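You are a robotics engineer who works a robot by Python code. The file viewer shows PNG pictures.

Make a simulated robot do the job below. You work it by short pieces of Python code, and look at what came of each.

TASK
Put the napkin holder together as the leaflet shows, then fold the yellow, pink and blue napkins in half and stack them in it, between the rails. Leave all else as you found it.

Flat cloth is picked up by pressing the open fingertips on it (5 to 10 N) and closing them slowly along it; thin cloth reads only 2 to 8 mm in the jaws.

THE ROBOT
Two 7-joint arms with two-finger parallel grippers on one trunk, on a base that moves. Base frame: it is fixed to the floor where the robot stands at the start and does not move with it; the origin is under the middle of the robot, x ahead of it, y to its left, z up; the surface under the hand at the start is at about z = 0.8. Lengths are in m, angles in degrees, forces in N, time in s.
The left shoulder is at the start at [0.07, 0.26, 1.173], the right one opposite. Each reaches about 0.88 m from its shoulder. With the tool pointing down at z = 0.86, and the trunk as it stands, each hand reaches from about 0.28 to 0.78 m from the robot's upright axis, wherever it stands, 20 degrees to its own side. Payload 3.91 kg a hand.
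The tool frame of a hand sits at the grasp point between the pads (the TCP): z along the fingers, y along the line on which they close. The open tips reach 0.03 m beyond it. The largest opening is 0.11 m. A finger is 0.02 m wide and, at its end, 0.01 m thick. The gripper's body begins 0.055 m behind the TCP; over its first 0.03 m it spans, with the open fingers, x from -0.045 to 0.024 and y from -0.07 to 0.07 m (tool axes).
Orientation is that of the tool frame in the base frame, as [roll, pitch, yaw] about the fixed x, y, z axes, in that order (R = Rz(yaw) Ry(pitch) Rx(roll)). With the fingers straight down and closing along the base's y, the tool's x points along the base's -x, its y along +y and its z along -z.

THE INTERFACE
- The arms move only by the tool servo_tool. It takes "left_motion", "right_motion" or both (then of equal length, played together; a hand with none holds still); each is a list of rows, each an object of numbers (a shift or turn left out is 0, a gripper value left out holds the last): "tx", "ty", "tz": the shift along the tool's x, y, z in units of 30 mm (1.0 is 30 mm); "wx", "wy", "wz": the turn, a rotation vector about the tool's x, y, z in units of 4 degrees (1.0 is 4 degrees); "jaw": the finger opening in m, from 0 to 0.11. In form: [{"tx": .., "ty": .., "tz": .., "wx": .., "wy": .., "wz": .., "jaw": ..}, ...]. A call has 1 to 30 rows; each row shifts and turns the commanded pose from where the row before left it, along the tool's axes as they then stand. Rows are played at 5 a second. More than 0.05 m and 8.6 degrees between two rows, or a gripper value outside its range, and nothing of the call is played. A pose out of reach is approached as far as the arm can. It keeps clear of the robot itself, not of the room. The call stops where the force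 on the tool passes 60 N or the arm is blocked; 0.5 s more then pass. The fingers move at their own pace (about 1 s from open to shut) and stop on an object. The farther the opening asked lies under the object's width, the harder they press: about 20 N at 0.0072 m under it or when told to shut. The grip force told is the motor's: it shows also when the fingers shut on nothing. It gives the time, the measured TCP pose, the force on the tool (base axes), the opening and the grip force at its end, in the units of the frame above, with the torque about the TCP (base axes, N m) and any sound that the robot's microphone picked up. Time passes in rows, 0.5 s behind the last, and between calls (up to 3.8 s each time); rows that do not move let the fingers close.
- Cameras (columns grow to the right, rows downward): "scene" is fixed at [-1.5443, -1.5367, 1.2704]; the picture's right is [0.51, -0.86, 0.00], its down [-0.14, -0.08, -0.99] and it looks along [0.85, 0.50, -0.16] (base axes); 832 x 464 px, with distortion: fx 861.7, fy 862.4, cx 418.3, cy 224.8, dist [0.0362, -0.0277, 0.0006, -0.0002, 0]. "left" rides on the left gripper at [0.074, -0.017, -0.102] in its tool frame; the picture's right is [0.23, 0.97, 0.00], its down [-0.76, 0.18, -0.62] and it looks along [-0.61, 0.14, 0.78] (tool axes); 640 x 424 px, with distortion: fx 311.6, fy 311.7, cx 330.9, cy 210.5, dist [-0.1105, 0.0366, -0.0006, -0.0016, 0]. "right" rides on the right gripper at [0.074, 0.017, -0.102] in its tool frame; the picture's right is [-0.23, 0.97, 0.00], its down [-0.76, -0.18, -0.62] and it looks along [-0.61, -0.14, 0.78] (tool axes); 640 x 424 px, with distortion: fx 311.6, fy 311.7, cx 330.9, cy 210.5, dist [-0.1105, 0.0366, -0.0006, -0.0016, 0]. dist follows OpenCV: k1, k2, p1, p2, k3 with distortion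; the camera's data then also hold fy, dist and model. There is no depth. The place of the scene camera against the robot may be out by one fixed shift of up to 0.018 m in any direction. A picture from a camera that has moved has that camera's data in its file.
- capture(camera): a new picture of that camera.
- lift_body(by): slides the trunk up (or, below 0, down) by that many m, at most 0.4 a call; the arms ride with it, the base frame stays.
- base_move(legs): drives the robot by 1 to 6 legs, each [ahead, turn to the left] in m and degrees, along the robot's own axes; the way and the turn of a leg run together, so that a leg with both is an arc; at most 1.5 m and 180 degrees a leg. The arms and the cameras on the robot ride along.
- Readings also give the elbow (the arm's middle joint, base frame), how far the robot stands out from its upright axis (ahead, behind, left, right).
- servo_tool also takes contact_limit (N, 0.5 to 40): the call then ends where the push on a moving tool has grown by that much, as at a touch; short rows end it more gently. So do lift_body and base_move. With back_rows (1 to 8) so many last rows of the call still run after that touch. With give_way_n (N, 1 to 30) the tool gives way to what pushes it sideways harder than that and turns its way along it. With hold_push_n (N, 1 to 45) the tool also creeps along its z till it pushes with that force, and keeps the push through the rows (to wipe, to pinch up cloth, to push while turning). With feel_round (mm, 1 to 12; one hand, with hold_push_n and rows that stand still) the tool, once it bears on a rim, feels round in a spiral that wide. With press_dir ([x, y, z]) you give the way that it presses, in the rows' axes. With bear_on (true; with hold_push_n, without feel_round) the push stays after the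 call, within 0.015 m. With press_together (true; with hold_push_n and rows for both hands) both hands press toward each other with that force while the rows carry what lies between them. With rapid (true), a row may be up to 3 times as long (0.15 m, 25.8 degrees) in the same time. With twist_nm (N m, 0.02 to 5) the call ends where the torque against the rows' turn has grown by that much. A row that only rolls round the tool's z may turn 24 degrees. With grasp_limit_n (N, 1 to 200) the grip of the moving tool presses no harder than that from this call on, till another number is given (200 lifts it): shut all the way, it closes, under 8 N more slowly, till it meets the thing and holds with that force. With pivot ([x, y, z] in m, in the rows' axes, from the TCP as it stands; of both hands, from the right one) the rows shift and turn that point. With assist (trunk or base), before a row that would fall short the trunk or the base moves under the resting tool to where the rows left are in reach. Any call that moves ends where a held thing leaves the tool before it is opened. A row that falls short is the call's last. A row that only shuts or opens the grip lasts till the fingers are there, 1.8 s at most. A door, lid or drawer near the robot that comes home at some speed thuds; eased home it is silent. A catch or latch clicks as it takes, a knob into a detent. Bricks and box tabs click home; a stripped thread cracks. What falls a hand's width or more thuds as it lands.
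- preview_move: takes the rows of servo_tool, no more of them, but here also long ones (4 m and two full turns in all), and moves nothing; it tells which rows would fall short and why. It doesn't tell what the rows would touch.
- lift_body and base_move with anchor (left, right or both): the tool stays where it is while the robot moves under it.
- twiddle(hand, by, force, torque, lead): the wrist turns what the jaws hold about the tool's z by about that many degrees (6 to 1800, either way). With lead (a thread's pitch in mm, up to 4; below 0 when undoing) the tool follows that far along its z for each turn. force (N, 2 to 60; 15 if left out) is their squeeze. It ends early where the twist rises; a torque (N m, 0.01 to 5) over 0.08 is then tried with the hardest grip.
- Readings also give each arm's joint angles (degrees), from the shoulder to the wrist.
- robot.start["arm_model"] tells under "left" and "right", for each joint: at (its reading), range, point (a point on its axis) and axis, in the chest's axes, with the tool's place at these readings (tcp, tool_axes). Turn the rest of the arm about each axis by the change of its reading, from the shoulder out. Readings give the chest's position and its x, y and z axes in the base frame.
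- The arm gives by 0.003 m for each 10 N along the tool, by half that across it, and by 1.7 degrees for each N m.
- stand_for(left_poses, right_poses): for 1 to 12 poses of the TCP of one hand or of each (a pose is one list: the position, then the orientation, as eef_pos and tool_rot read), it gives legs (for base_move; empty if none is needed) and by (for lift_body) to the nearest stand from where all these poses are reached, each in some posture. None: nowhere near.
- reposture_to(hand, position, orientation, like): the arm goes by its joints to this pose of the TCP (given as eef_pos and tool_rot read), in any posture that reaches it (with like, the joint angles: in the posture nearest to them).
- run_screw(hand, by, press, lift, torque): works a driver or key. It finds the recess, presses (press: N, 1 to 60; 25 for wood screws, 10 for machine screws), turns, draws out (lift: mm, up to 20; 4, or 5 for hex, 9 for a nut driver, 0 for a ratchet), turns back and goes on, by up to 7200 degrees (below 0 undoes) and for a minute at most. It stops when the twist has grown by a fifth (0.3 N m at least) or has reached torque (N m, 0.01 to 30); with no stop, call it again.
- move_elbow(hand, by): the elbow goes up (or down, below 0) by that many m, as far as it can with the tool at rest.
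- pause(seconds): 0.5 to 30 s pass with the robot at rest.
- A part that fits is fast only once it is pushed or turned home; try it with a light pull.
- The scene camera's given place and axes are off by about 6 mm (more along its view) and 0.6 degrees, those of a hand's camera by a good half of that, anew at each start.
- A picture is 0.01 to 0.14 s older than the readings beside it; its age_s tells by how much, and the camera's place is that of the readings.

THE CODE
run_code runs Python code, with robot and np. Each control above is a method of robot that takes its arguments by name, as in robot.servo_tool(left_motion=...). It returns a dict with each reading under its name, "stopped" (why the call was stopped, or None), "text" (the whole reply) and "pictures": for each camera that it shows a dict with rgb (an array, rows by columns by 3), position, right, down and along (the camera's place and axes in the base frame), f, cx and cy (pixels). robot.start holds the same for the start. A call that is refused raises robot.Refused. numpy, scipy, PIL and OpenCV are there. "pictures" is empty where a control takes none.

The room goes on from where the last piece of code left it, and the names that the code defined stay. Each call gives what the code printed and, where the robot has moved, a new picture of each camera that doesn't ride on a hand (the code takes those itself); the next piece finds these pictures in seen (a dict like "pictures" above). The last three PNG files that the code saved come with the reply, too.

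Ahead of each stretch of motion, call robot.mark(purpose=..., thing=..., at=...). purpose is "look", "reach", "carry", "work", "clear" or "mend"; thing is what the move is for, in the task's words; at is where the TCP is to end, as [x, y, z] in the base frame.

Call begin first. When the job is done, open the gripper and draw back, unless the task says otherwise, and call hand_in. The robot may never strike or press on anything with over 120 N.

Request:
begin()

```text
The code runs in /workdir/runs/start0.
clock: 0.0
left_eef_pos: [0.5255, -0.0475, 1.0567]
left_tool_rot: [180.0, 0.0, 180.0]
left_wrist_force: [0.0, 0.0, 0.0]
left_moment: [0.0, 0.0, 0.0]
left_grip_width: 0.1102
left_finger_force: 0.0
left_joint angles: [133.9, -16.0, -136.6, 82.2, -32.4, 48.5, -163.8]
left_elbow: [0.344, 0.1349, 1.405]
right_eef_pos: [0.3695, -0.5142, 1.0112]
right_tool_rot: [180.0, 0.0, 180.0]
right_wrist_force: [0.0, 0.0, 0.0]
right_moment: [0.0, 0.0, 0.0]
right_grip_width: 0.1102
right_finger_force: 0.1
right_joint angles: [-15.6, 119.4, 8.5, 120.1, -67.5, 19.7, 130.3]
right_elbow: [0.151, -0.587, 1.348]
trunk travel left (down, up): [-0.683, 0.257]
robot x, y, heading: [0.0019, 0.0038, 0.0]
stands out: [0.58, 0.28, 0.33, 0.67]
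chest position: [0.0002, -0.0003, 1.1729]
chest axes: [[1.0, 0.0, -0.0001], [0.0, 1.0, 0.0003], [0.0001, -0.0003, 1.0]]
at 0 s; pictures: scene
```

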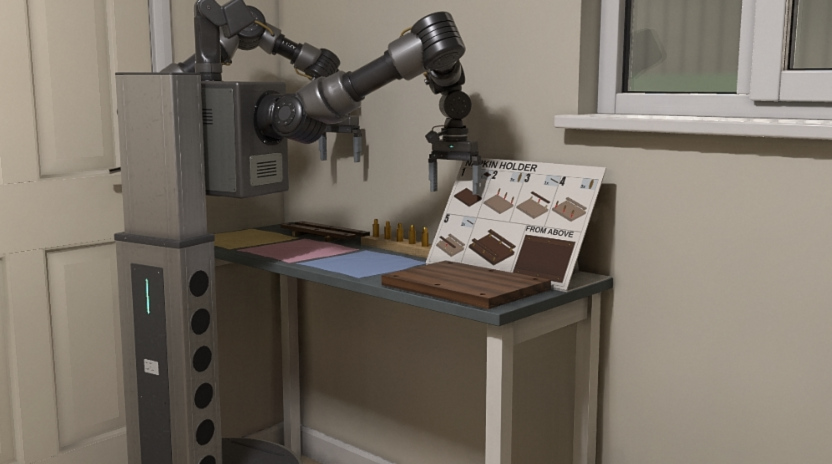

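```python
from PIL import Image
import cv2, json
def save(p,name,scale=1):
    im=Image.fromarray(p['rgb'])
    if scale!=1: im=im.resize((int(im.width*scale),int(im.height*scale)),Image.LANCZOS)
    im.save(name)
def cap(c):
    r=robot.capture(camera=c)
    return r['pictures'][c]
L0=cap('left');R0=cap('right');S0=cap('scene')
save(L0,'l.png',2);save(R0,'r.png',2)
Image.fromarray(S0['rgb'][130:330,180:630]).resize((1800,800),Image.LANCZOS).save('s.png')
for p in (L0,R0,S0): print({k:v for k,v in p.items() if k!='rgb'})
print(robot.start.keys()); print(robot.start['arm_model'])
```

```text
{'position': array([ 0.4528, -0.0639,  1.157 ]), 'right': array([-2.270e-01,  9.739e-01, -3.000e-04]), 'down': array([0.7628, 0.1779, 0.6217]), 'along': array([ 0.6055,  0.1409, -0.7833]), 'f': 311.6, 'cx': 330.9, 'cy': 210.5, 'fy': 311.7, 'dist': array([-0.1105,  0.0366, -0.0006, -0.0016,  0.    ]), 'model': 'radial', 'age_s': 0.065}
{'position': array([ 0.2962, -0.497 ,  1.1123]), 'right': array([ 0.2274,  0.9738, -0.0017]), 'down': array([ 0.7627, -0.177 ,  0.6221]), 'along': array([ 0.6055, -0.1427, -0.7829]), 'f': 311.6, 'cx': 330.9, 'cy': 210.5, 'fy': 311.7, 'dist': array([-0.1105,  0.0366, -0.0006, -0.0016,  0.    ]), 'model': 'radial', 'age_s': 0.08}
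{'position': array([-1.5443, -1.5367,  1.2704]), 'right': array([ 0.51  , -0.8602,  0.    ]), 'down': array([-0.1392, -0.0825, -0.9868]), 'along': array([ 0.8488,  0.5033, -0.1619]), 'f': 861.7, 'cx': 418.3, 'cy': 224.8, 'fy': 862.4, 'dist': array([ 0.0362, -0.0277,  0.0006, -0.0002,  0.    ]), 'model': 'radial', 'age_s': 0.066}
dict_keys(['stopped', 'text', 'clock', 'left_eef_pos', 'left_tool_rot', 'left_wrist_force', 'left_moment', 'left_grip_width', 'left_finger_force', 'left_joint angles', 'left_elbow', 'right_eef_pos', 'right_tool_rot', 'right_wrist_force', 'right_moment', 'right_grip_width', 'right_finger_force', 'right_joint angles', 'right_elbow', 'trunk travel left (down, up)', 'robot x, y, heading', 'stands out', 'chest position', 'chest axes', 'pictures', 'arm_model'])
{'left': {'at': [133.87, -16.04, -136.63, 82.19, -32.45, 48.49, -163.82], 'range': [[-66.0, 170.0], [-23.0, 147.0], [-147.0, 147.0], [2.0, 144.0], [-84.0, 84.0], [-115.0, 115.0], [-172.0, 172.0]], 'point': [[0.0698, 0.1881, 0.0], [0.0698, 0.2605, 0.0], [0.1485, 0.2291, 0.0756], [0.3433, 0.1355, 0.2318], [0.4693, -0.0307, 0.1254], [0.5251, -0.0468, 0.074], [0.5251, -0.0469, 0.019]], 'axis': [[0.0, -1.0, 0.0003], [-0.6932, 0.0002, 0.7208], [-0.6927, 0.2761, -0.6663], [0.6208, 0.6986, -0.3559], [-0.6364, 0.1839, -0.7491], [0.2782, 0.9605, -0.0005], [-0.0002, 0.0006, 1.0]], 'slides': [False, False, False, False, False, False, False], 'tcp': [0.5251, -0.047, -0.116], 'tool_axes': [[-1.0, -0.0005, -0.0002], [-0.0005, 1.0, -0.0006], [0.0002, -0.0006, -1.0]]}, 'right': {'at': [-15.64, 119.43, 8.52, 120.09, -67.52, 19.73, 130.33], 'range': [[-66.0, 170.0], [-23.0, 147.0], [-147.0, 147.0], [2.0, 144.0], [-84.0, 84.0], [-115.0, 115.0], [-172.0, 172.0]], 'point': [[0.0698, -0.1875, 0.0001], [0.0698, -0.2598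, 0.0002], [0.0849, -0.3587, 0.0539], [0.1506, -0.5871, 0.1749], [0.3523, -0.4934, 0.1017], [0.3692, -0.5134, 0.0288], [0.3692, -0.5135, -0.0262]], 'axis': [[0.0, -1.0, 0.0003], [-0.963, 0.0001, 0.2695], [0.1324, -0.8708, 0.4734], [0.0895, 0.4862, 0.8693], [0.6094, -0.717, 0.3383], [0.7621, 0.6475, -0.0006], [0.0, -0.001, -1.0]], 'slides': [False, False, False, False, False, False, False], 'tcp': [0.3692, -0.5136, -0.1612], 'tool_axes': [[-1.0, -0.0004, 0.0], [-0.0004, 1.0, -0.001], [0.0, -0.001, -1.0]]}}
at 0 s; pictures: l.png, r.png, s.png
```

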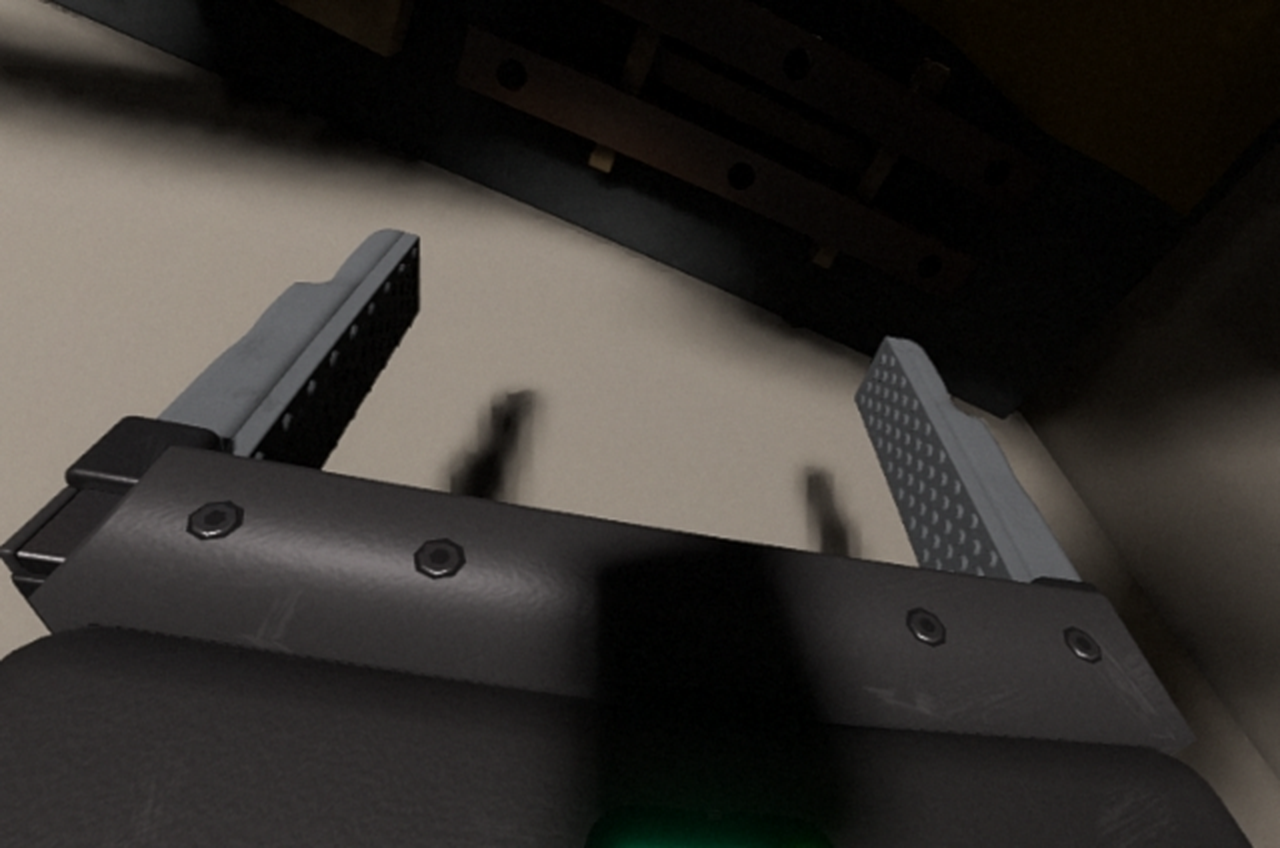

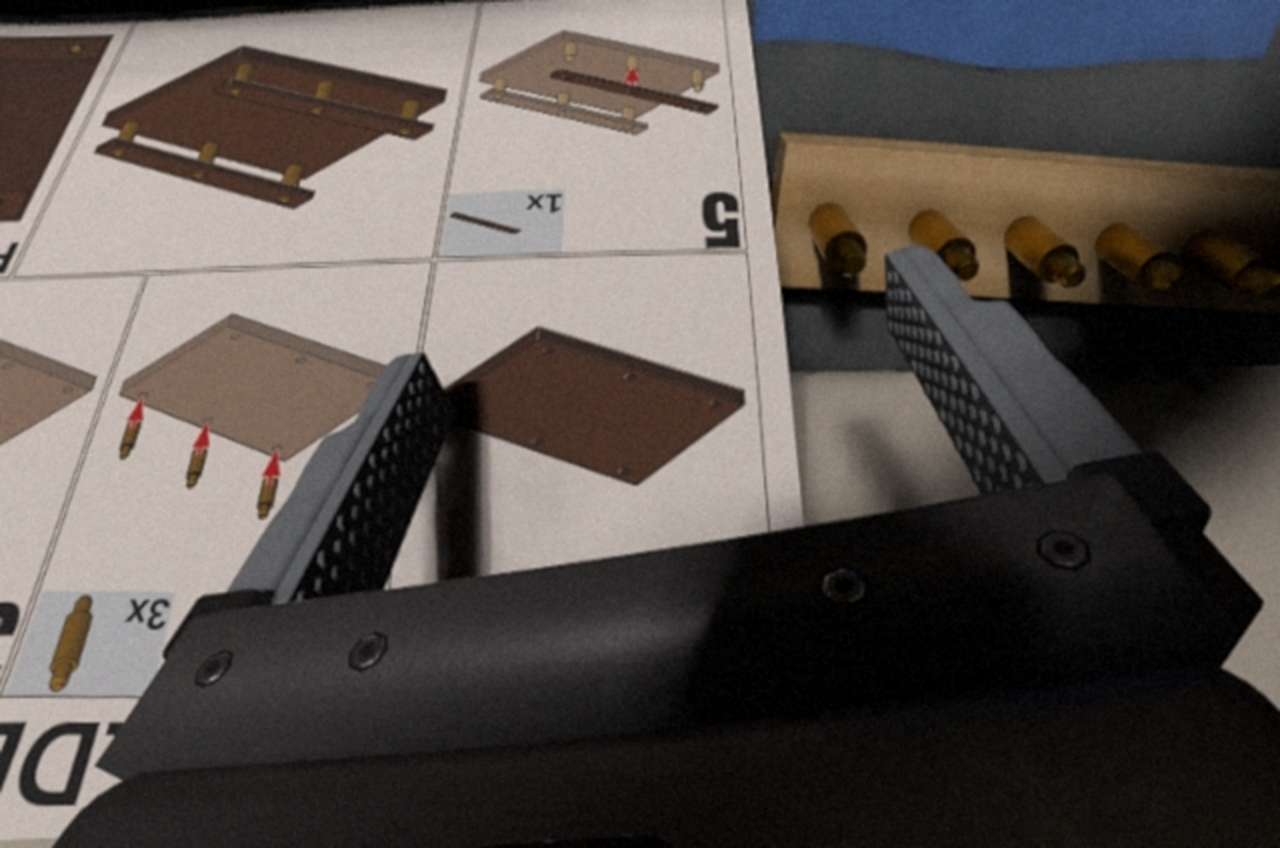

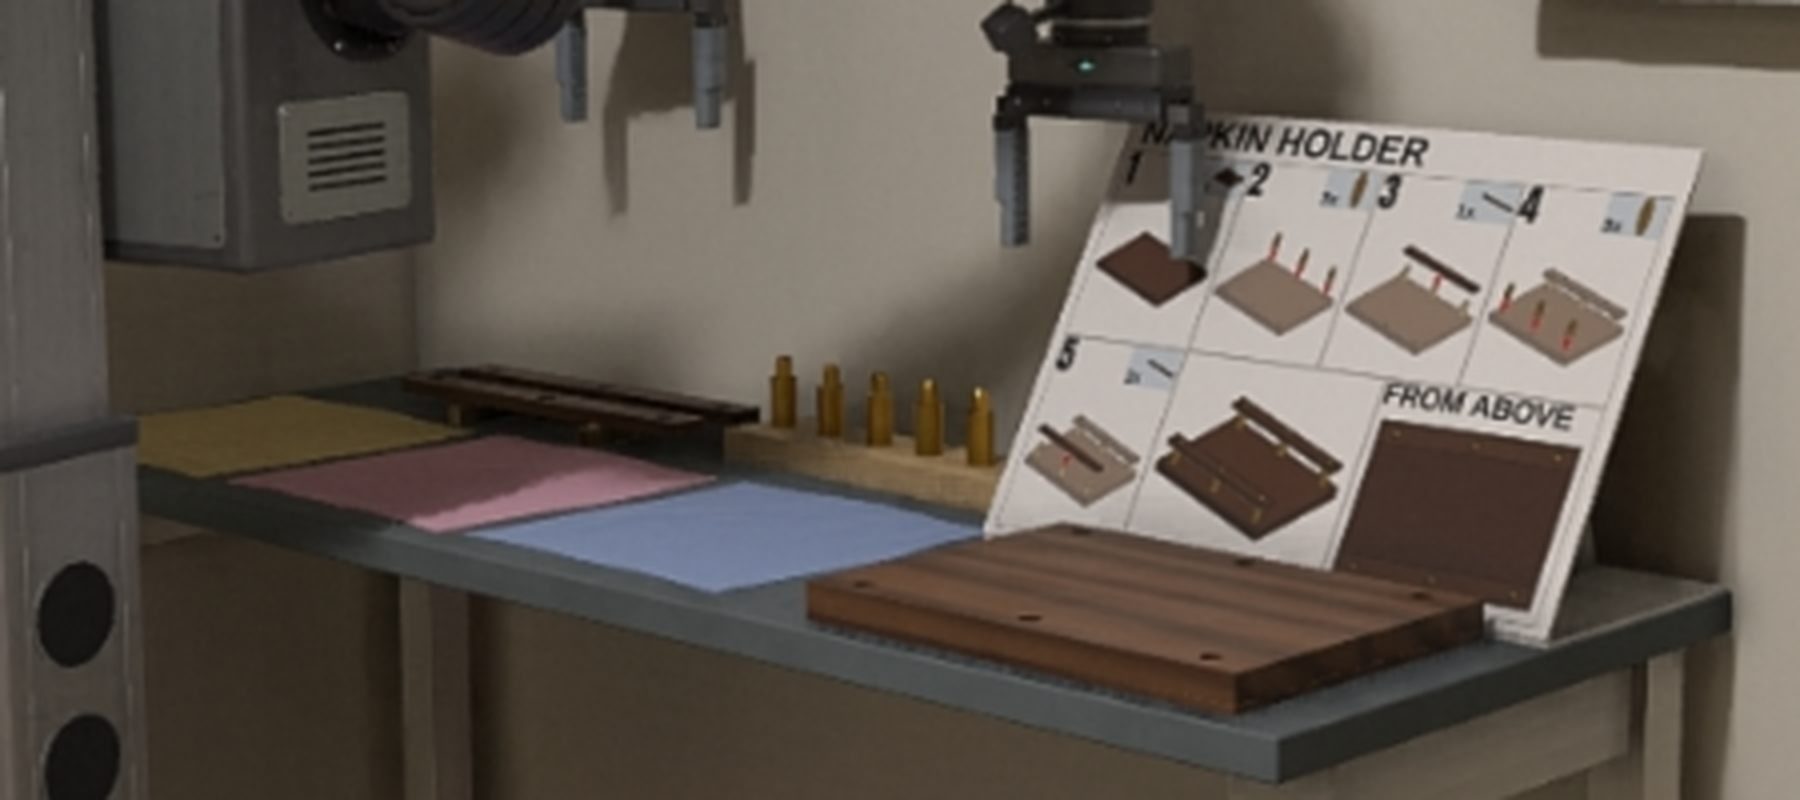

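```python
from scipy.spatial.transform import Rotation as Rot
def K(p): return np.array([[p['f'],0,p['cx']],[0,p['fy'],p['cy']],[0,0,1.]])
def ray(p,u,v):
    x=cv2.undistortPointsIter(np.array([[[u,v]]],float),K(p),np.array(p['dist'],float),None,None,(3,100,1e-9))[0,0]
    d=x[0]*p['right']+x[1]*p['down']+p['along']
    return d/np.linalg.norm(d)
def bp(p,u,v,z):
    d=ray(p,u,v); o=p['position']
    return o+d*(z-o[2])/d[2]
def proj(p,X):
    X=np.atleast_2d(np.array(X,float))-p['position']
    c=np.stack([X@p['right'],X@p['down'],X@p['along']],1)
    return cv2.projectPoints(c,np.zeros(3),np.zeros(3),K(p),np.array(p['dist'],float))[0][:,0]
def tri(obs):
    A=np.zeros((3,3));b=np.zeros(3)
    for p,u,v in obs:
        d=ray(p,u,v);M=np.eye(3)-np.outer(d,d);A+=M;b+=M@p['position']
    X=np.linalg.solve(A,b)
    return X,[round(float(np.linalg.norm(np.cross(X-p['position'],ray(p,u,v)))),4) for p,u,v in obs]
def gam(rgb,g=0.5):
    return (255*(rgb/255.)**g).astype(np.uint8)
def crop(p,name,box,scale,g=1):
    x0,y0,x1,y1=box
    im=Image.fromarray(gam(p['rgb'][y0:y1,x0:x1],g)).resize((int((x1-x0)*scale),int((y1-y0)*scale)),Image.BICUBIC)
    im.save(name)
def avg(c,n=6):
    ps=[cap(c) for i in range(n)]
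    p=dict(ps[0]);p['rgb']=np.mean([q['rgb'].astype(float) for q in ps],0).round().astype(np.uint8)
    return p
L0=avg('left');R0=avg('right');S0=avg('scene')
crop(L0,'l.png',(0,0,640,300),2.5,0.4)
crop(R0,'r.png',(0,0,640,424),2.5,0.7)
crop(S0,'s.png',(410,150,630,310),7)
print(robot.capture(camera='scene')['text'])
```

```text
taken
at 0 s; pictures: l.png, r.png, s.png
```

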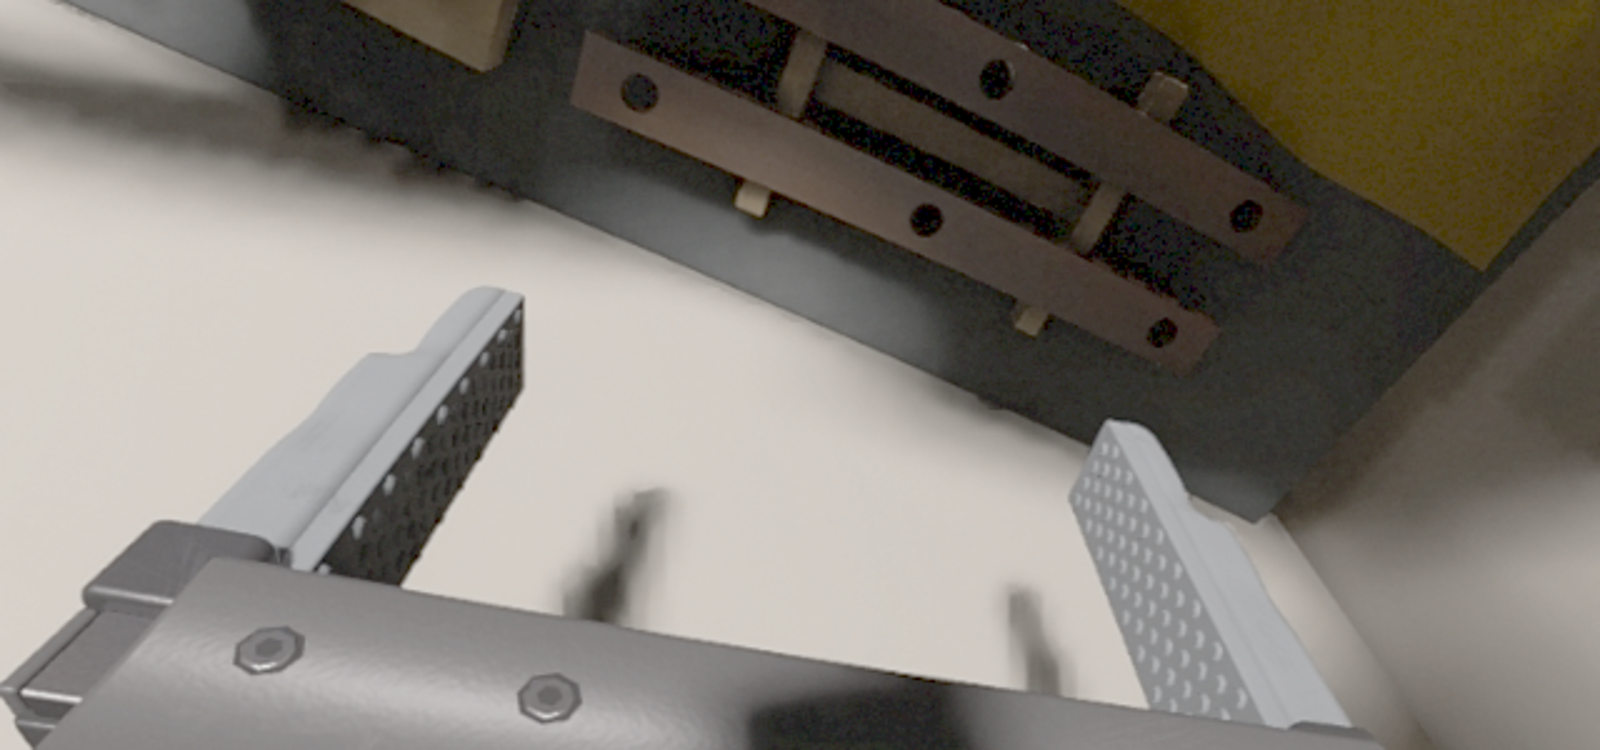

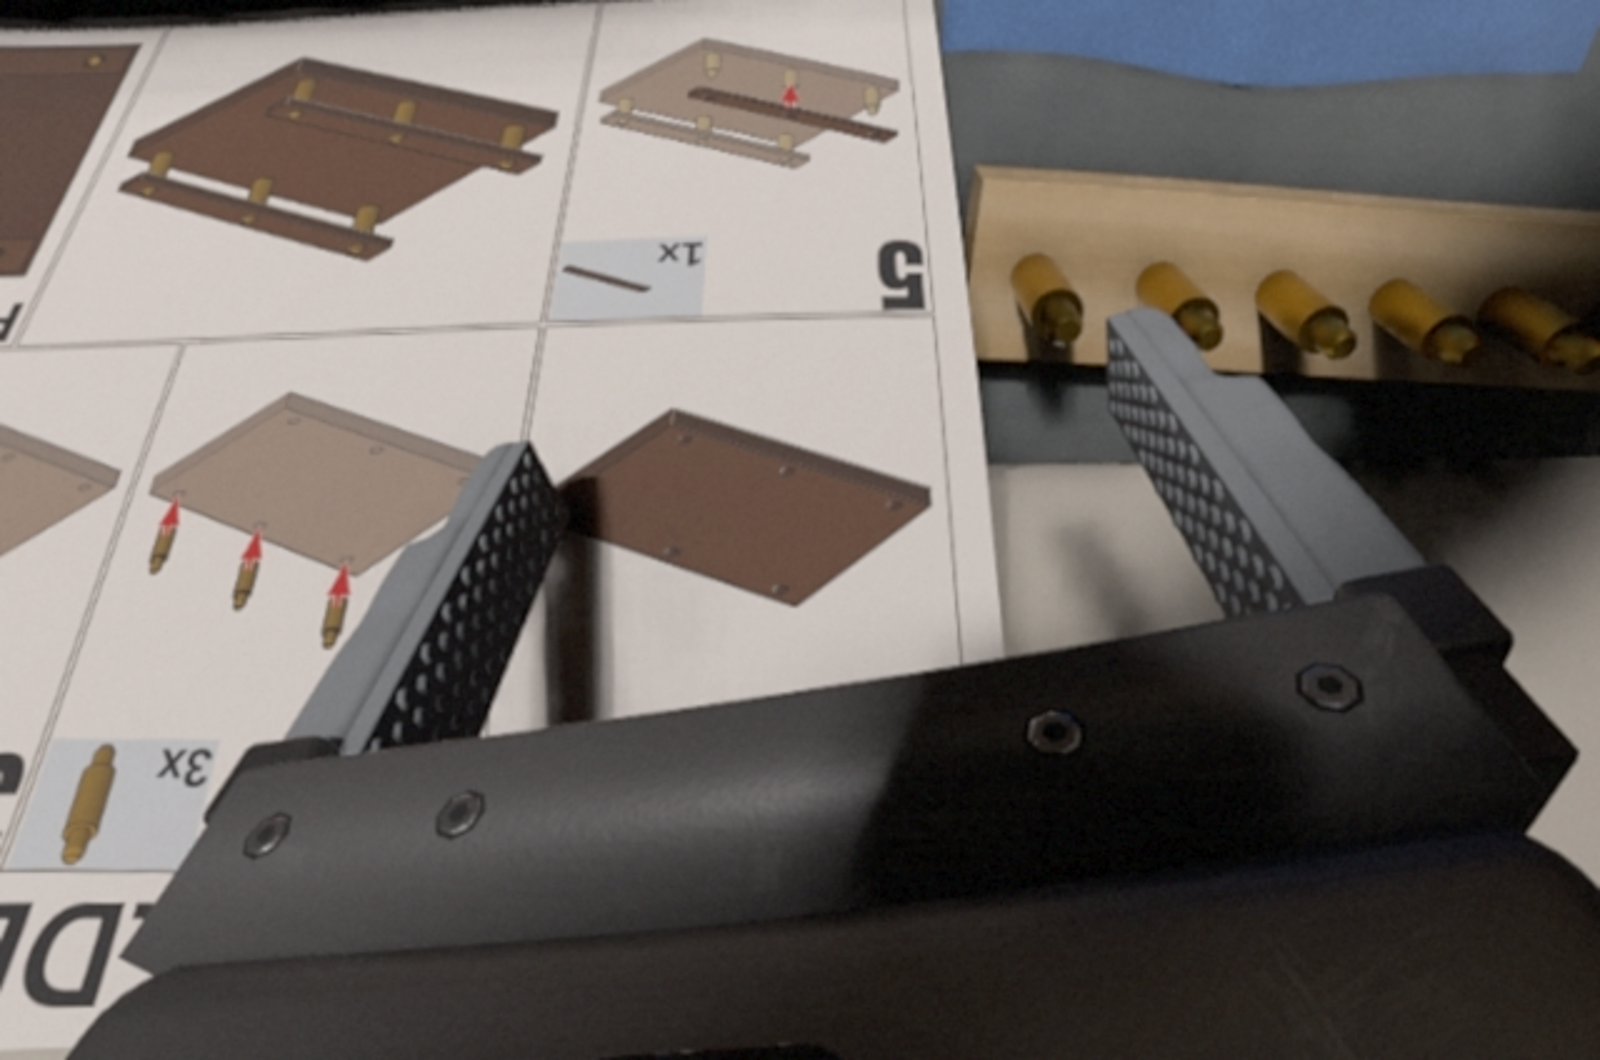

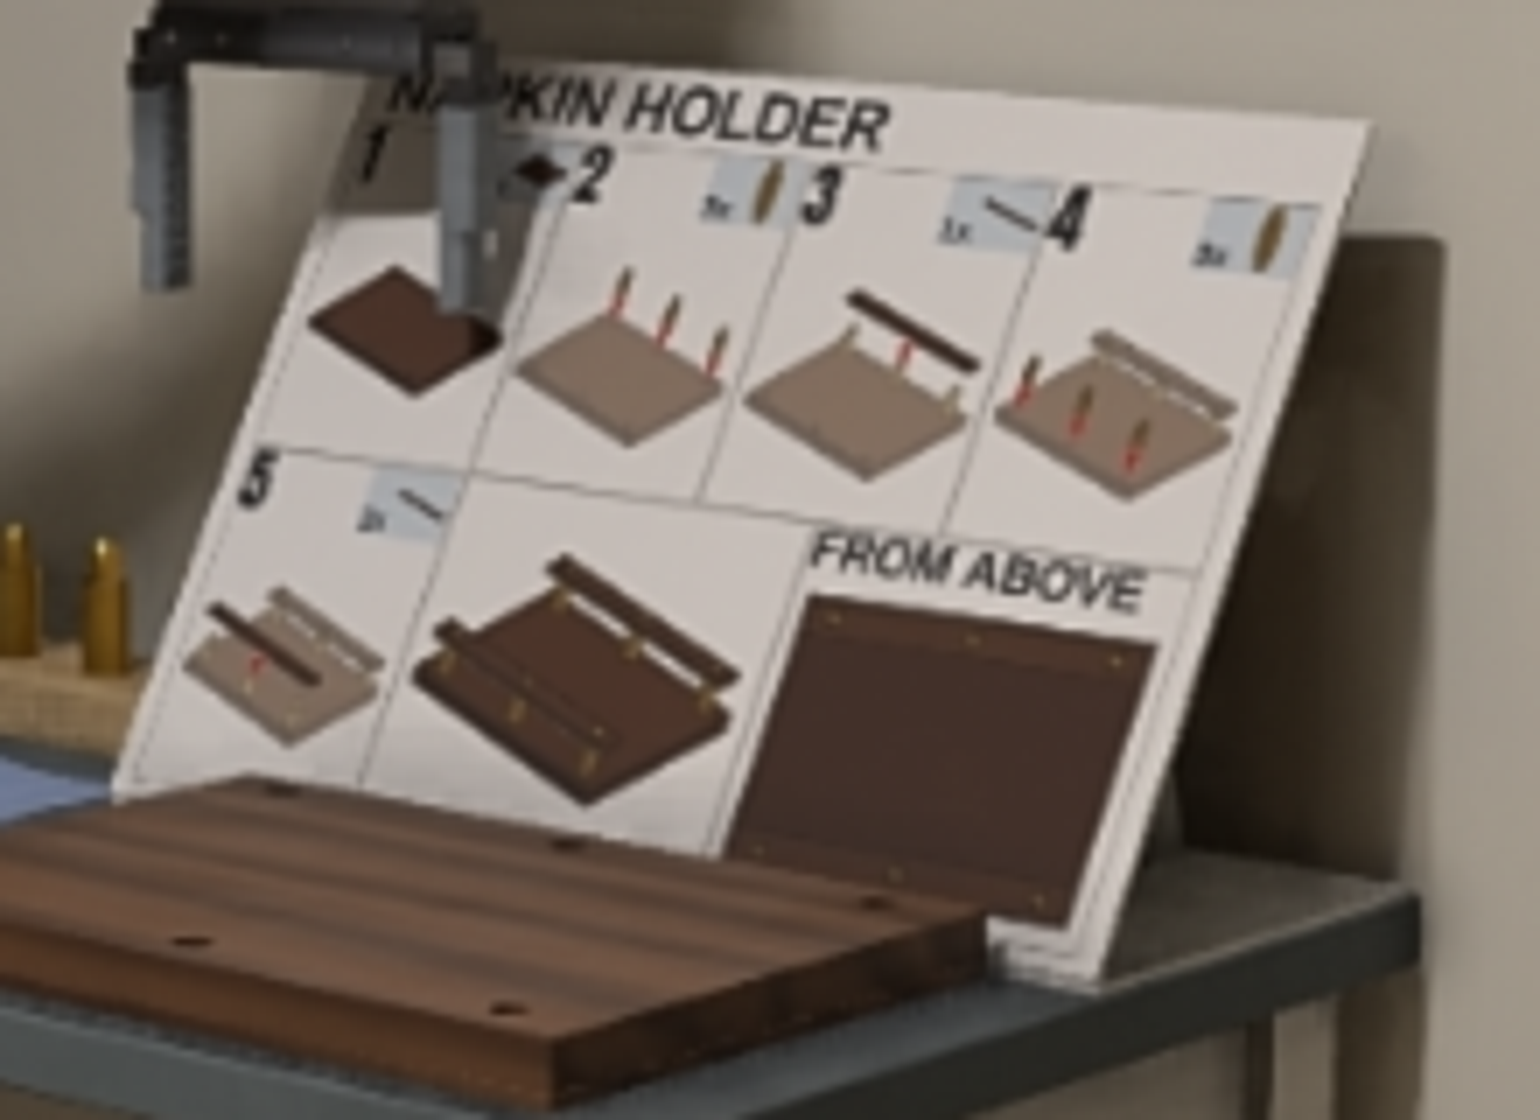

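```python
crop(S0,'s.png',(200,205,450,305),7,0.8)
crop(S0,'s2.png',(370,240,620,340),7,0.8)
def s4(u,v): return (180+u/4-0.375,130+v/4-0.375)
for n,(u,v) in dict(tab_fr=(1279,738),tab_br=(1730,587),tab_bl=(415,372),blue_fl=(466,535),blue_fr=(716,592),blue_bl=(745,481),blue_br=(990,528),pink_fl=(228,483),pink_fr=(440,531),pink_bl=(497,435),pink_br=(717,479),yel_fr=(200,477),yel_bl=(290,394),yel_br=(470,430),base_fl=(808,619),base_fr=(1237,713),base_br=(1483,640),leaf_l=(985,535),leaf_r=(1548,645)).items():
    print(n,bp(S0,*s4(u,v),0.8).round(3))
for n,(u,v) in dict(r1a=(640,92),r1b=(927,218),r1c=(1162,332),r2b=(997,78),r2c=(1246,215),yel=(1481,268),tabc=(1258,520),rack=(488,70)).items():
    print(n,bp(L0,u/2.5,v/2.5,0.8).round(3),bp(L0,u/2.5,v/2.5,0.83).round(3))
for n,(u,v) in dict(p1=(1063,322),p2=(1203,330),p3=(1335,337),p4=(1455,343),p5=(1580,350),blue=(1575,72)).items():
    print(n,bp(R0,u/2.5,v/2.5,0.8).round(3),bp(R0,u/2.5,v/2.5,0.88).round(3))
for n,(u,v) in dict(p1=(783,357),p2=(830,366),p3=(879,373),p4=(928,380),p5=(980,389)).items():
    print(n,bp(S0,*s4(u,v),0.88).round(3))
```

```text
tab_fr [ 0.028 -0.799  0.8  ]
tab_br [ 0.491 -0.886  0.8  ]
tab_bl [0.726 0.346 0.8  ]
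blue_fl [ 0.215 -0.118  0.8  ]
blue_fr [ 0.159 -0.356  0.8  ]
blue_bl [ 0.464 -0.171  0.8  ]
blue_br [ 0.411 -0.405  0.8  ]
pink_fl [0.271 0.142 0.8  ]
pink_fr [ 0.216 -0.094  0.8  ]
pink_bl [0.521 0.097 0.8  ]
pink_br [ 0.46 -0.15  0.8 ]
yel_fr [0.278 0.175 0.8  ]
yel_bl [0.585 0.362 0.8  ]
yel_br [0.528 0.129 0.8  ]
base_fl [ 0.127 -0.444  0.8  ]
base_fr [ 0.062 -0.759  0.8  ]
base_br [ 0.283 -0.808  0.8  ]
leaf_l [ 0.39  -0.413  0.8  ]
leaf_r [ 0.29  -0.845  0.8  ]
r1a [ 0.522 -0.128  0.8  ] [ 0.516 -0.122  0.83 ]
r1b [0.545 0.004 0.8  ] [ 0.538 -0.002  0.83 ]
r1c [0.57  0.135 0.8  ] [0.56  0.119 0.83 ]
r2b [0.483 0.015 0.8  ] [0.48  0.009 0.83 ]
r2c [0.507 0.147 0.8  ] [0.502 0.129 0.83 ]
yel [0.498 0.278 0.8  ] [0.494 0.249 0.83 ]
tabc [0.665 0.252 0.8  ] [0.647 0.225 0.83 ]
rack [ 0.526 -0.191  0.8  ] [ 0.52 -0.18  0.83]
p1 [ 0.452 -0.43   0.8  ] [ 0.412 -0.447  0.88 ]
p2 [ 0.468 -0.368  0.8  ] [ 0.424 -0.401  0.88 ]
p3 [ 0.484 -0.308  0.8  ] [ 0.436 -0.356  0.88 ]
p4 [ 0.499 -0.25   0.8  ] [ 0.447 -0.313  0.88 ]
p5 [ 0.515 -0.188  0.8  ] [ 0.459 -0.267  0.88 ]
blue [ 0.391 -0.234  0.8  ] [ 0.367 -0.301  0.88 ]
p1 [ 0.53  -0.161  0.88 ]
p2 [ 0.513 -0.213  0.88 ]
p3 [ 0.504 -0.26   0.88 ]
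p4 [ 0.496 -0.305  0.88 ]
p5 [ 0.481 -0.356  0.88 ]
at 0 s; pictures: s.png, s2.png
```

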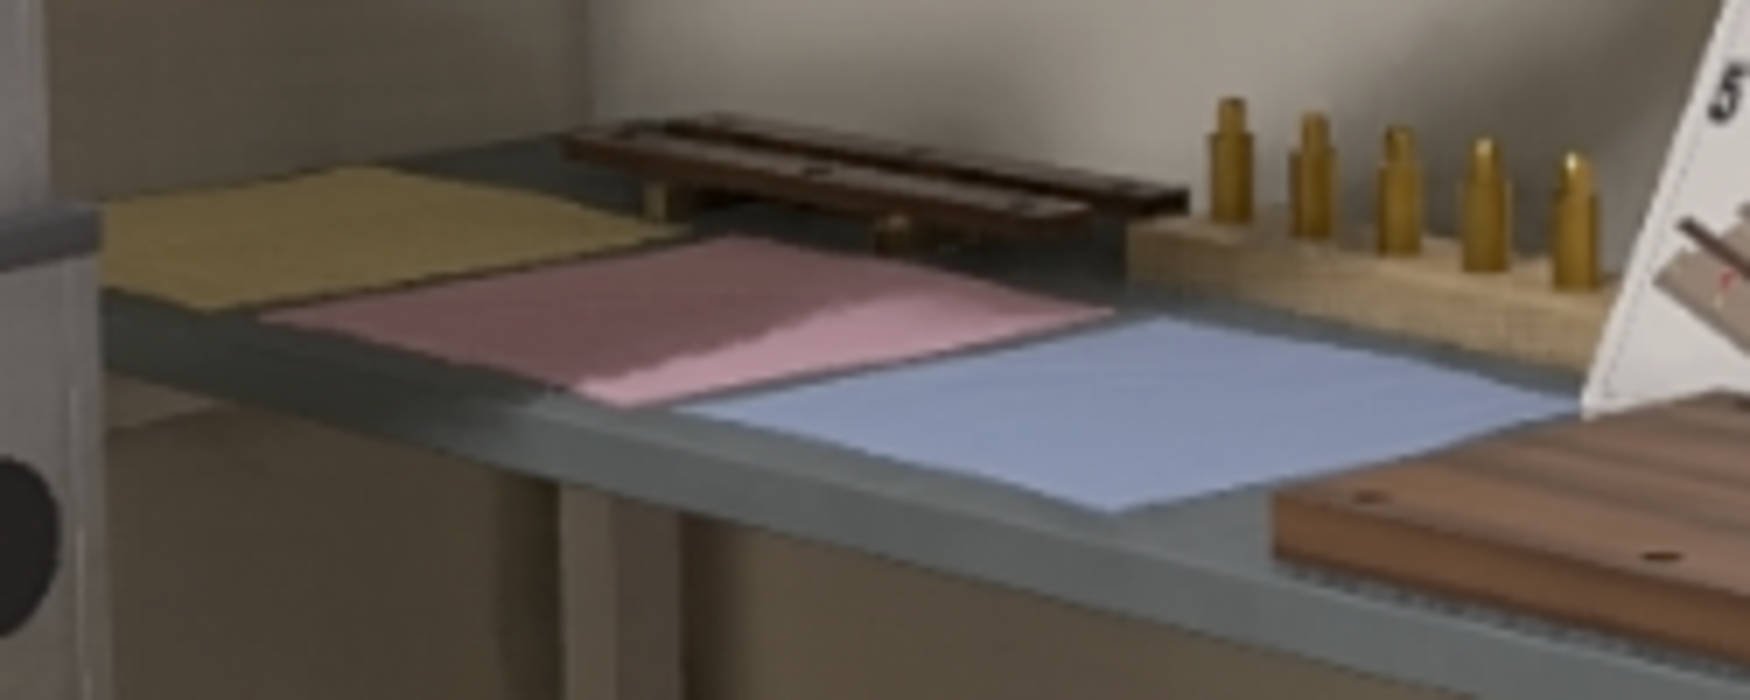

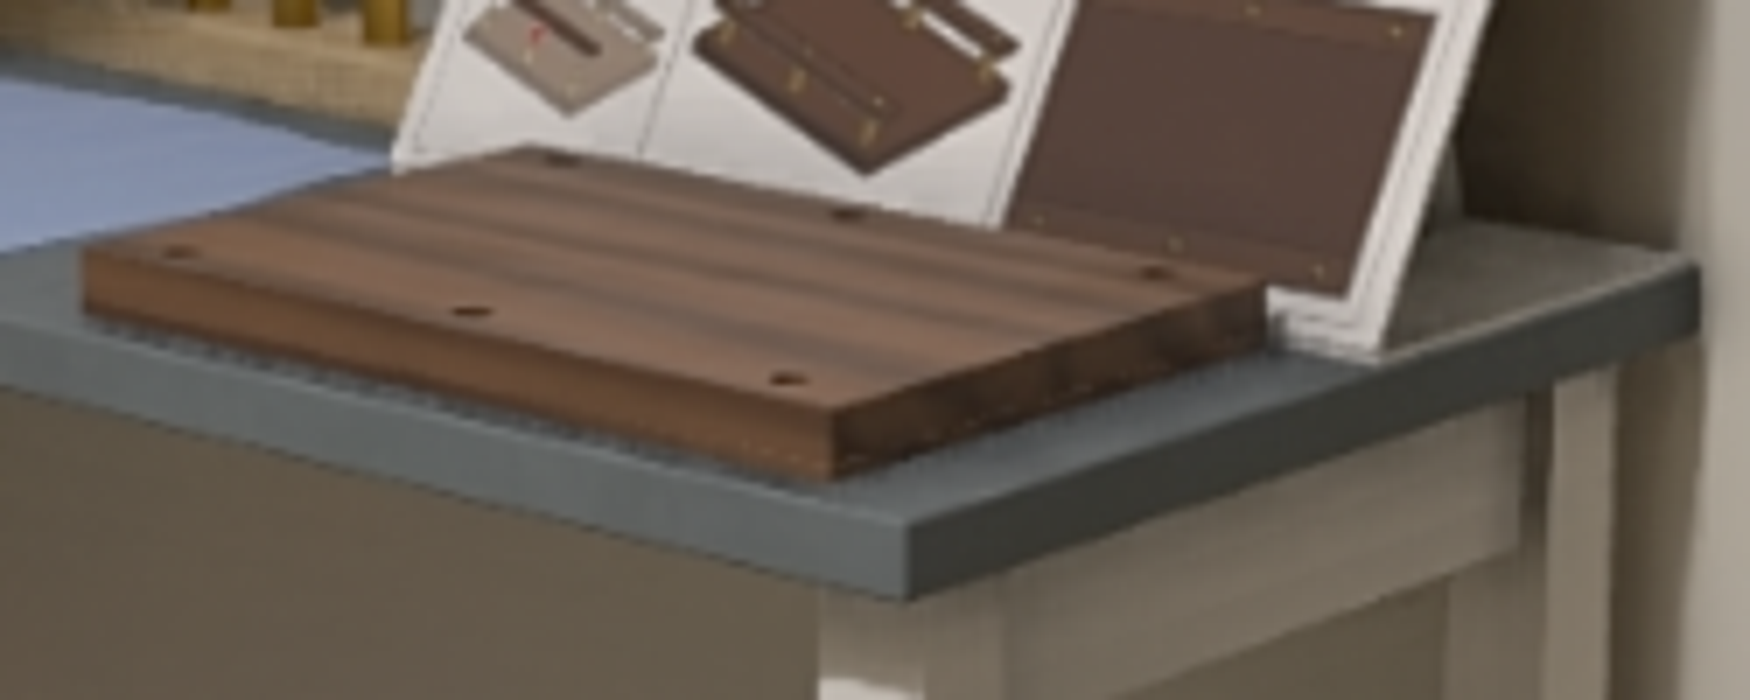

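```python
from scipy.optimize import least_squares
def cc(x0,y0,s): return lambda u,v:(x0+(u+.5)/s-.5,y0+(v+.5)/s-.5)
sa=cc(200,205,7); sb=cc(410,150,7); sc=cc(370,240,7); h=cc(0,0,2.5)
def adj(p,d):
    q=dict(p); R=Rot.from_rotvec(d[3:6]).as_matrix()
    q['position']=p['position']+d[:3]
    for k in('right','down','along'): q[k]=R@p[k]
    return q
cor={'E':(sa(1575,153),'R',h(1209,337)),'D':(sa(1485,140),'R',h(1341,344)),'C':(sa(1397,128),'R',h(1458,348)),
'r2c':(sa(622,132),'L',h(1246,215)),'r2b':(sa(817,170),'L',h(997,78)),'r1c':(sa(710,118),'L',h(1162,332)),'r1b':(sa(915,152),'L',h(927,218)),'r1a':(sa(1122,187),'L',h(640,92)),
'yel':(sa(350,166),'L',h(1481,268)),'blue':(sa(1160,317),'R',h(1578,72)),
'l1':(sb(470,470),'R',h(543,325)),'l2':(sb(275,448),'R',h(932,315)),'l3':(sb(700,497),'R',h(182,346)),'l4':(sb(395,265),'R',h(795,603)),'l5':(sb(308,322),'R',h(930,497)),'l6':(sb(413,398),'R',h(672,408)),'l7':(sb(585,805),'R',h(305,58))}
names=list(cor); C={'L':L0,'R':R0}
X0=np.array([tri([(S0,*cor[n][0]),(C[cor[n][1]],*cor[n][2])])[0] for n in names])
tips=[(np.array([0.3695,-0.5142+0.06,0.9812]),sb(165,288)),(np.array([0.3695,-0.5142-0.06,0.9812]),sb(460,315)),(np.array([0.5255,-0.0475+0.06,1.0267]),s4(573,122)),(np.array([0.5255,-0.0475-0.06,1.0267]),s4(708,126))]
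def res(x):
    S=adj(S0,x[:6]);CC={'L':adj(L0,x[6:12]),'R':adj(R0,x[12:18])};X=x[18:].reshape(-1,3);r=[]
    for n,P in zip(names,X):
        r+=list((proj(S,P)[0]-cor[n][0])/0.5)+list((proj(CC[cor[n][1]],P)[0]-cor[n][2])/1.0)
    for P,uv in tips: r+=list((proj(S,P)[0]-uv)/0.7)
    r+=list(x[:3]/0.012)+list(x[3:6]/0.007)+list(x[6:9]/0.002)+list(x[9:12]/0.004)+list(x[12:15]/0.002)+list(x[15:18]/0.004)
    return np.array(r)
sol=least_squares(res,np.r_[np.zeros(18),X0.ravel()],loss='soft_l1')
print(sol.x[:18].round(4),np.abs(sol.fun).max())
Sd=sol.x[:6].copy();S1=adj(S0,Sd)
for n,P in zip(names,sol.x[18:].reshape(-1,3)): print(n,P.round(4))
print(sol.fun.round(1))
```

```text
[-0.0011  0.0017 -0.0043 -0.0076  0.0021 -0.0032  0.0002 -0.0002  0.0005
  0.0007 -0.0005  0.0013 -0.0007  0.0017  0.0007  0.0023  0.0002  0.0017] 4.911729198068997
E [ 0.4294 -0.3944  0.8745]
D [ 0.4423 -0.3467  0.8734]
C [ 0.4535 -0.3016  0.872 ]
r2c [0.5031 0.1317 0.8252]
r2b [0.4813 0.0095 0.8227]
r1c [0.5622 0.1234 0.8232]
r1b [ 5.398e-01 -6.000e-04  8.228e-01]
r1a [ 0.5178 -0.1241  0.8224]
yel [0.498  0.2819 0.7962]
blue [ 0.3904 -0.2289  0.7995]
l1 [ 0.3584 -0.5851  0.9267]
l2 [ 0.3803 -0.4875  0.9235]
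l3 [ 0.3382 -0.684   0.9284]
l4 [ 0.4084 -0.5287  0.9913]
l5 [ 0.4037 -0.4961  0.9686]
l6 [ 0.3784 -0.553   0.9482]
l7 [ 0.2836 -0.6692  0.8287]
[-0.2 -0.  -0.1  0.  -0.  -0.  -0.   0.   1.3  0.3  0.5 -0.1 -0.6 -0.2
 -0.4  0.  -1.  -0.1 -0.5  0.1  2.5  0.2  0.9 -0.1 -0.1  0.  -0.1  0.
 -0.   0.  -0.   0.   0.4  0.3  0.3  0.   0.   0.   0.  -0.  -0.3  0.2
 -0.1  0.2 -4.9  0.2 -0.4  0.3 -0.2  0.2 -0.1  0.2  0.  -0.   0.  -0.
  0.5 -0.2  0.2 -0.2  0.6 -0.3  0.2 -0.2  0.3 -0.2  0.2 -0.2  0.1  0.3
 -0.4 -0.4  0.2 -1.3 -0.6  0.3 -0.1  0.1 -0.4 -1.1  0.3 -0.5  0.1 -0.1
  0.3  0.2 -0.1  0.3 -0.4  0.9  0.4  0.6  0.1  0.4]
at 0 s; pictures: none, as the robot has not moved
```

```python
ZT=0.798
for n,(u,v) in dict(tab_fr=(1279,738),tab_br=(1730,587),tab_bl=(415,372),blue_fl=(466,535),blue_fr=(716,592),blue_bl=(745,481),blue_br=(990,528),pink_fl=(228,483),pink_fr=(440,531),pink_bl=(497,435),pink_br=(717,479),yel_fr=(200,477),yel_bl=(290,394),yel_br=(470,430),base_fl=(808,619),base_fr=(1237,713),base_br=(1483,640),leaf_l=(985,535),leaf_r=(1548,645)).items():
    print(n,bp(S1,*s4(u,v),ZT).round(3))
for n,uv in dict(fl=(180,252),fm=(470,311),fr=(787,379),bl=(561,160),bm=(846,213),br=(1155,272),cfl=(82,248),cfr=(833,412),cbr=(1268,282),cbl=(533,146)).items():
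    print(n,bp(S1,*sc(*uv),0.824).round(3))
# base thickness
P=bp(S1,*sc(833,480),ZT)
for t in (0.02,0.025,0.03): print(t,(proj(S1,P+[0,0,t])[0]-[370,240]+.5)*7)
# leaflet plane
LP=np.array([sol.x[18:].reshape(-1,3)[names.index(n)] for n in ['l1','l2','l3','l5','l6','l7']])
c=LP.mean(0);n=np.linalg.svd(LP-c)[2][2];print(c,n)
def onpl(p,u,v): d=ray(p,u,v);return p['position']+d*((c-p['position'])@n)/(d@n)
for uv in [(1372,120),(1100,985),(112,795),(385,55)]: print(onpl(S1,*sb(*uv)).round(3))
print(bp(R0,*h(1000,465),ZT),bp(R0,*h(1500,457),ZT),bp(L0,*h(520,200),ZT),bp(L0,*h(1258,520),ZT),bp(L0,*h(130,15),ZT))
print('rack',bp(R0,*h(980,178),.825),bp(R0,*h(1590,220),.825),bp(R0,*h(985,362),.825))
for x,y0,y1,y2 in[(1576,286,190,152),(1232,218,132,98)]:
    pass
E=sol.x[18:21]
for z in (0.82,0.825,0.83,0.86,0.865,0.875): print(z,(proj(S1,[E[0],E[1],z])[0]-[200,205]+.5)*7)
```

```text
tab_fr [-0.009 -0.823  0.798]
tab_br [ 0.442 -0.91   0.798]
tab_bl [0.631 0.256 0.798]
blue_fl [ 0.156 -0.174  0.798]
blue_fr [ 0.108 -0.4    0.798]
blue_bl [ 0.396 -0.227  0.798]
blue_br [ 0.352 -0.448  0.798]
pink_fl [0.204 0.07  0.798]
pink_fr [ 0.157 -0.152  0.798]
pink_bl [0.443 0.025 0.798]
pink_br [ 0.392 -0.206  0.798]
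yel_fr [0.209 0.1   0.798]
yel_bl [0.497 0.271 0.798]
yel_br [0.449 0.055 0.798]
base_fl [ 0.08  -0.483  0.798]
base_fr [ 0.023 -0.784  0.798]
base_br [ 0.238 -0.834  0.798]
leaf_l [ 0.331 -0.456  0.798]
leaf_r [ 0.247 -0.869  0.798]
fl [ 0.077 -0.522  0.824]
fm [ 0.056 -0.642  0.824]
fr [ 0.03  -0.764  0.824]
bl [ 0.267 -0.56   0.824]
bm [ 0.244 -0.681  0.824]
br [ 0.218 -0.803  0.824]
cfl [ 0.065 -0.492  0.824]
cfr [ 0.002 -0.793  0.824]
cbr [ 0.225 -0.839  0.824]
cbl [ 0.283 -0.54   0.824]
0.02 [834.46047647 415.19342626]
0.025 [834.77514364 398.70572338]
0.03 [835.09033168 382.20344671]
[ 0.35711264 -0.57916523  0.92068891] [-0.8504763   0.19435283  0.4887914 ]
[ 0.367 -0.907  1.069]
[ 0.223 -0.878  0.806]
[ 0.316 -0.464  0.802]
[ 0.457 -0.498  1.063]
[ 0.52067738 -0.46379456  0.798     ] [ 0.57306751 -0.20643204  0.798     ] [ 0.57808177 -0.17771847  0.798     ] [0.66603534 0.25289245 0.798     ] [ 0.5354282  -0.33656769  0.798     ]
rack [ 0.37700984 -0.46098414  0.825     ] [ 0.4385791  -0.23023739  0.825     ] [ 0.44946095 -0.46769172  0.825     ]
0.82 [1574.00994954  293.15622312]
0.825 [1574.0954944  280.3945543]
0.83 [1574.18110287  267.62390883]
0.86 [1574.69609876  190.81029796]
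0.865 [1574.78215707  177.97620016]
0.875 [1574.95446855  152.28052169]
at 0 s; pictures: none, as the robot has not moved
```

```python
import time
TH=np.radians(11.5)
EA=np.array([np.cos(TH),-np.sin(TH),0]);EB=np.array([np.sin(TH),np.cos(TH),0]);EZ=np.array([0,0,1.])
def T(a,b,z): return a*EA+b*EB+z*EZ
def ab(P): P=np.array(P);return np.array([P@EA,P@EB,P[2]])
def RD(yaw,tilt=0):
    # tool down, tool x at heading yaw; tilt>0 leans the hand's body toward its camera side
    return Rot.from_euler('xyz',[180,0,yaw],degrees=True)*Rot.from_euler('y',-tilt,degrees=True)
ST=dict(robot.start)
def upd(r):
    global ST
    for k,v in r.items():
        if k!='pictures': ST[k]=v
    return r
def pose(hd): return np.array(ST[hd+'_eef_pos'],float),Rot.from_euler('xyz',ST[hd+'_tool_rot'],degrees=True)
def torows(p,R,seq):
    rows=[]
    for q,Q,j in seq:
        t=R.inv().apply(q-p)/0.03;w=np.degrees((R.inv()*Q).as_rotvec())/4
        row=dict(tx=float(t[0]),ty=float(t[1]),tz=float(t[2]),wx=float(w[0]),wy=float(w[1]),wz=float(w[2]))
        if j is not None: row['jaw']=float(j)
        rows.append(row);p,R=q,Q
    return rows
def prev(hd,seq):
    p,R=pose(hd);r=robot.preview_move(**{hd+'_motion':torows(p,R,[(np.array(q),Q,None) for q,Q in seq])});return r['text']
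print(RD(180,20).apply([0,0,1]))
for n,uv in dict(fl=(180,252),fm=(470,311),fr=(787,379),bl=(561,160),bm=(846,213),br=(1155,272),cfl=(82,248),cfr=(833,412),cbr=(1268,282),cbl=(533,146)).items():
    print(n,ab(bp(S1,*sc(*uv),0.819)).round(3))
print(prev('right',[(T(.496,-.30,1.0),RD(168.5)),(T(.496,-.30,0.95),RD(120)),(T(.496,-.349,0.865),RD(78.5,15))]))
print(prev('right',[(T(.496,-.30,1.0),RD(168.5)),(T(.496,-.30,0.95),RD(258.5)),(T(.496,-.349,0.865),RD(258.5,-40))]))
print(prev('right',[(T(.496,-.11,1.0),RD(168.5)),(T(.496,-.11,0.86),RD(168.5)),(T(.3,-.3,0.95),RD(168.5)),(T(.385,-.49,0.86),RD(168.5)),(T(.385,-.74,0.86),RD(168.5)),(T(.19,-.74,0.86),RD(168.5)),(T(.19,-.49,0.86),RD(168.5))]))
print(robot.stand_for(left_poses=[list(T(.31,.33,.83))+[180,0,258.5],list(T(.24,-.52,.85))+[180,0,258.5]],right_poses=[list(T(.31,.15,.83))+[180,0,258.5],list(T(.24,-.70,.85))+[180,0,258.5]]))
```

```text
[ 3.42020143e-01  7.31937686e-17 -9.39692621e-01]
fl [ 0.195 -0.481  0.819]
fm [ 0.198 -0.604  0.819]
fr [ 0.198 -0.731  0.819]
bl [ 0.392 -0.48   0.819]
bm [ 0.393 -0.605  0.819]
br [ 0.392 -0.731  0.819]
cfl [ 0.177 -0.454  0.819]
cfr [ 0.176 -0.765  0.819]
cbr [ 0.405 -0.766  0.819]
cbl [ 0.403 -0.458  0.819]
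right hand would fall short: row 2, 3 (row 2: joint 7 at its end (1 is at the shoulder); short by 0.041 m and 39.0 degrees; another posture of the arm reaches the last pose; with assist the robot looks for a place from which the rows are in reach)
right hand would fall short: row 3 (row 3: joint 1, 2 at its end (1 is at the shoulder); short by 0.025 m and 10.0 degrees; another posture of the arm reaches the last pose; with assist the robot looks for a place from which the rows are in reach)
right hand would fall short: row 1, 2, 3, 4 (row 1: joint 5, 7 at its end (1 is at the shoulder); short by 0.116 m and 4.0 degrees; another posture of the arm reaches the last pose; with assist the robot looks for a place from which the rows are in reach)
{'stopped': None, 'text': 'legs: None\nby: None', 'legs': None, 'by': None, 'pictures': {}}
at 0 s; pictures: scene
```

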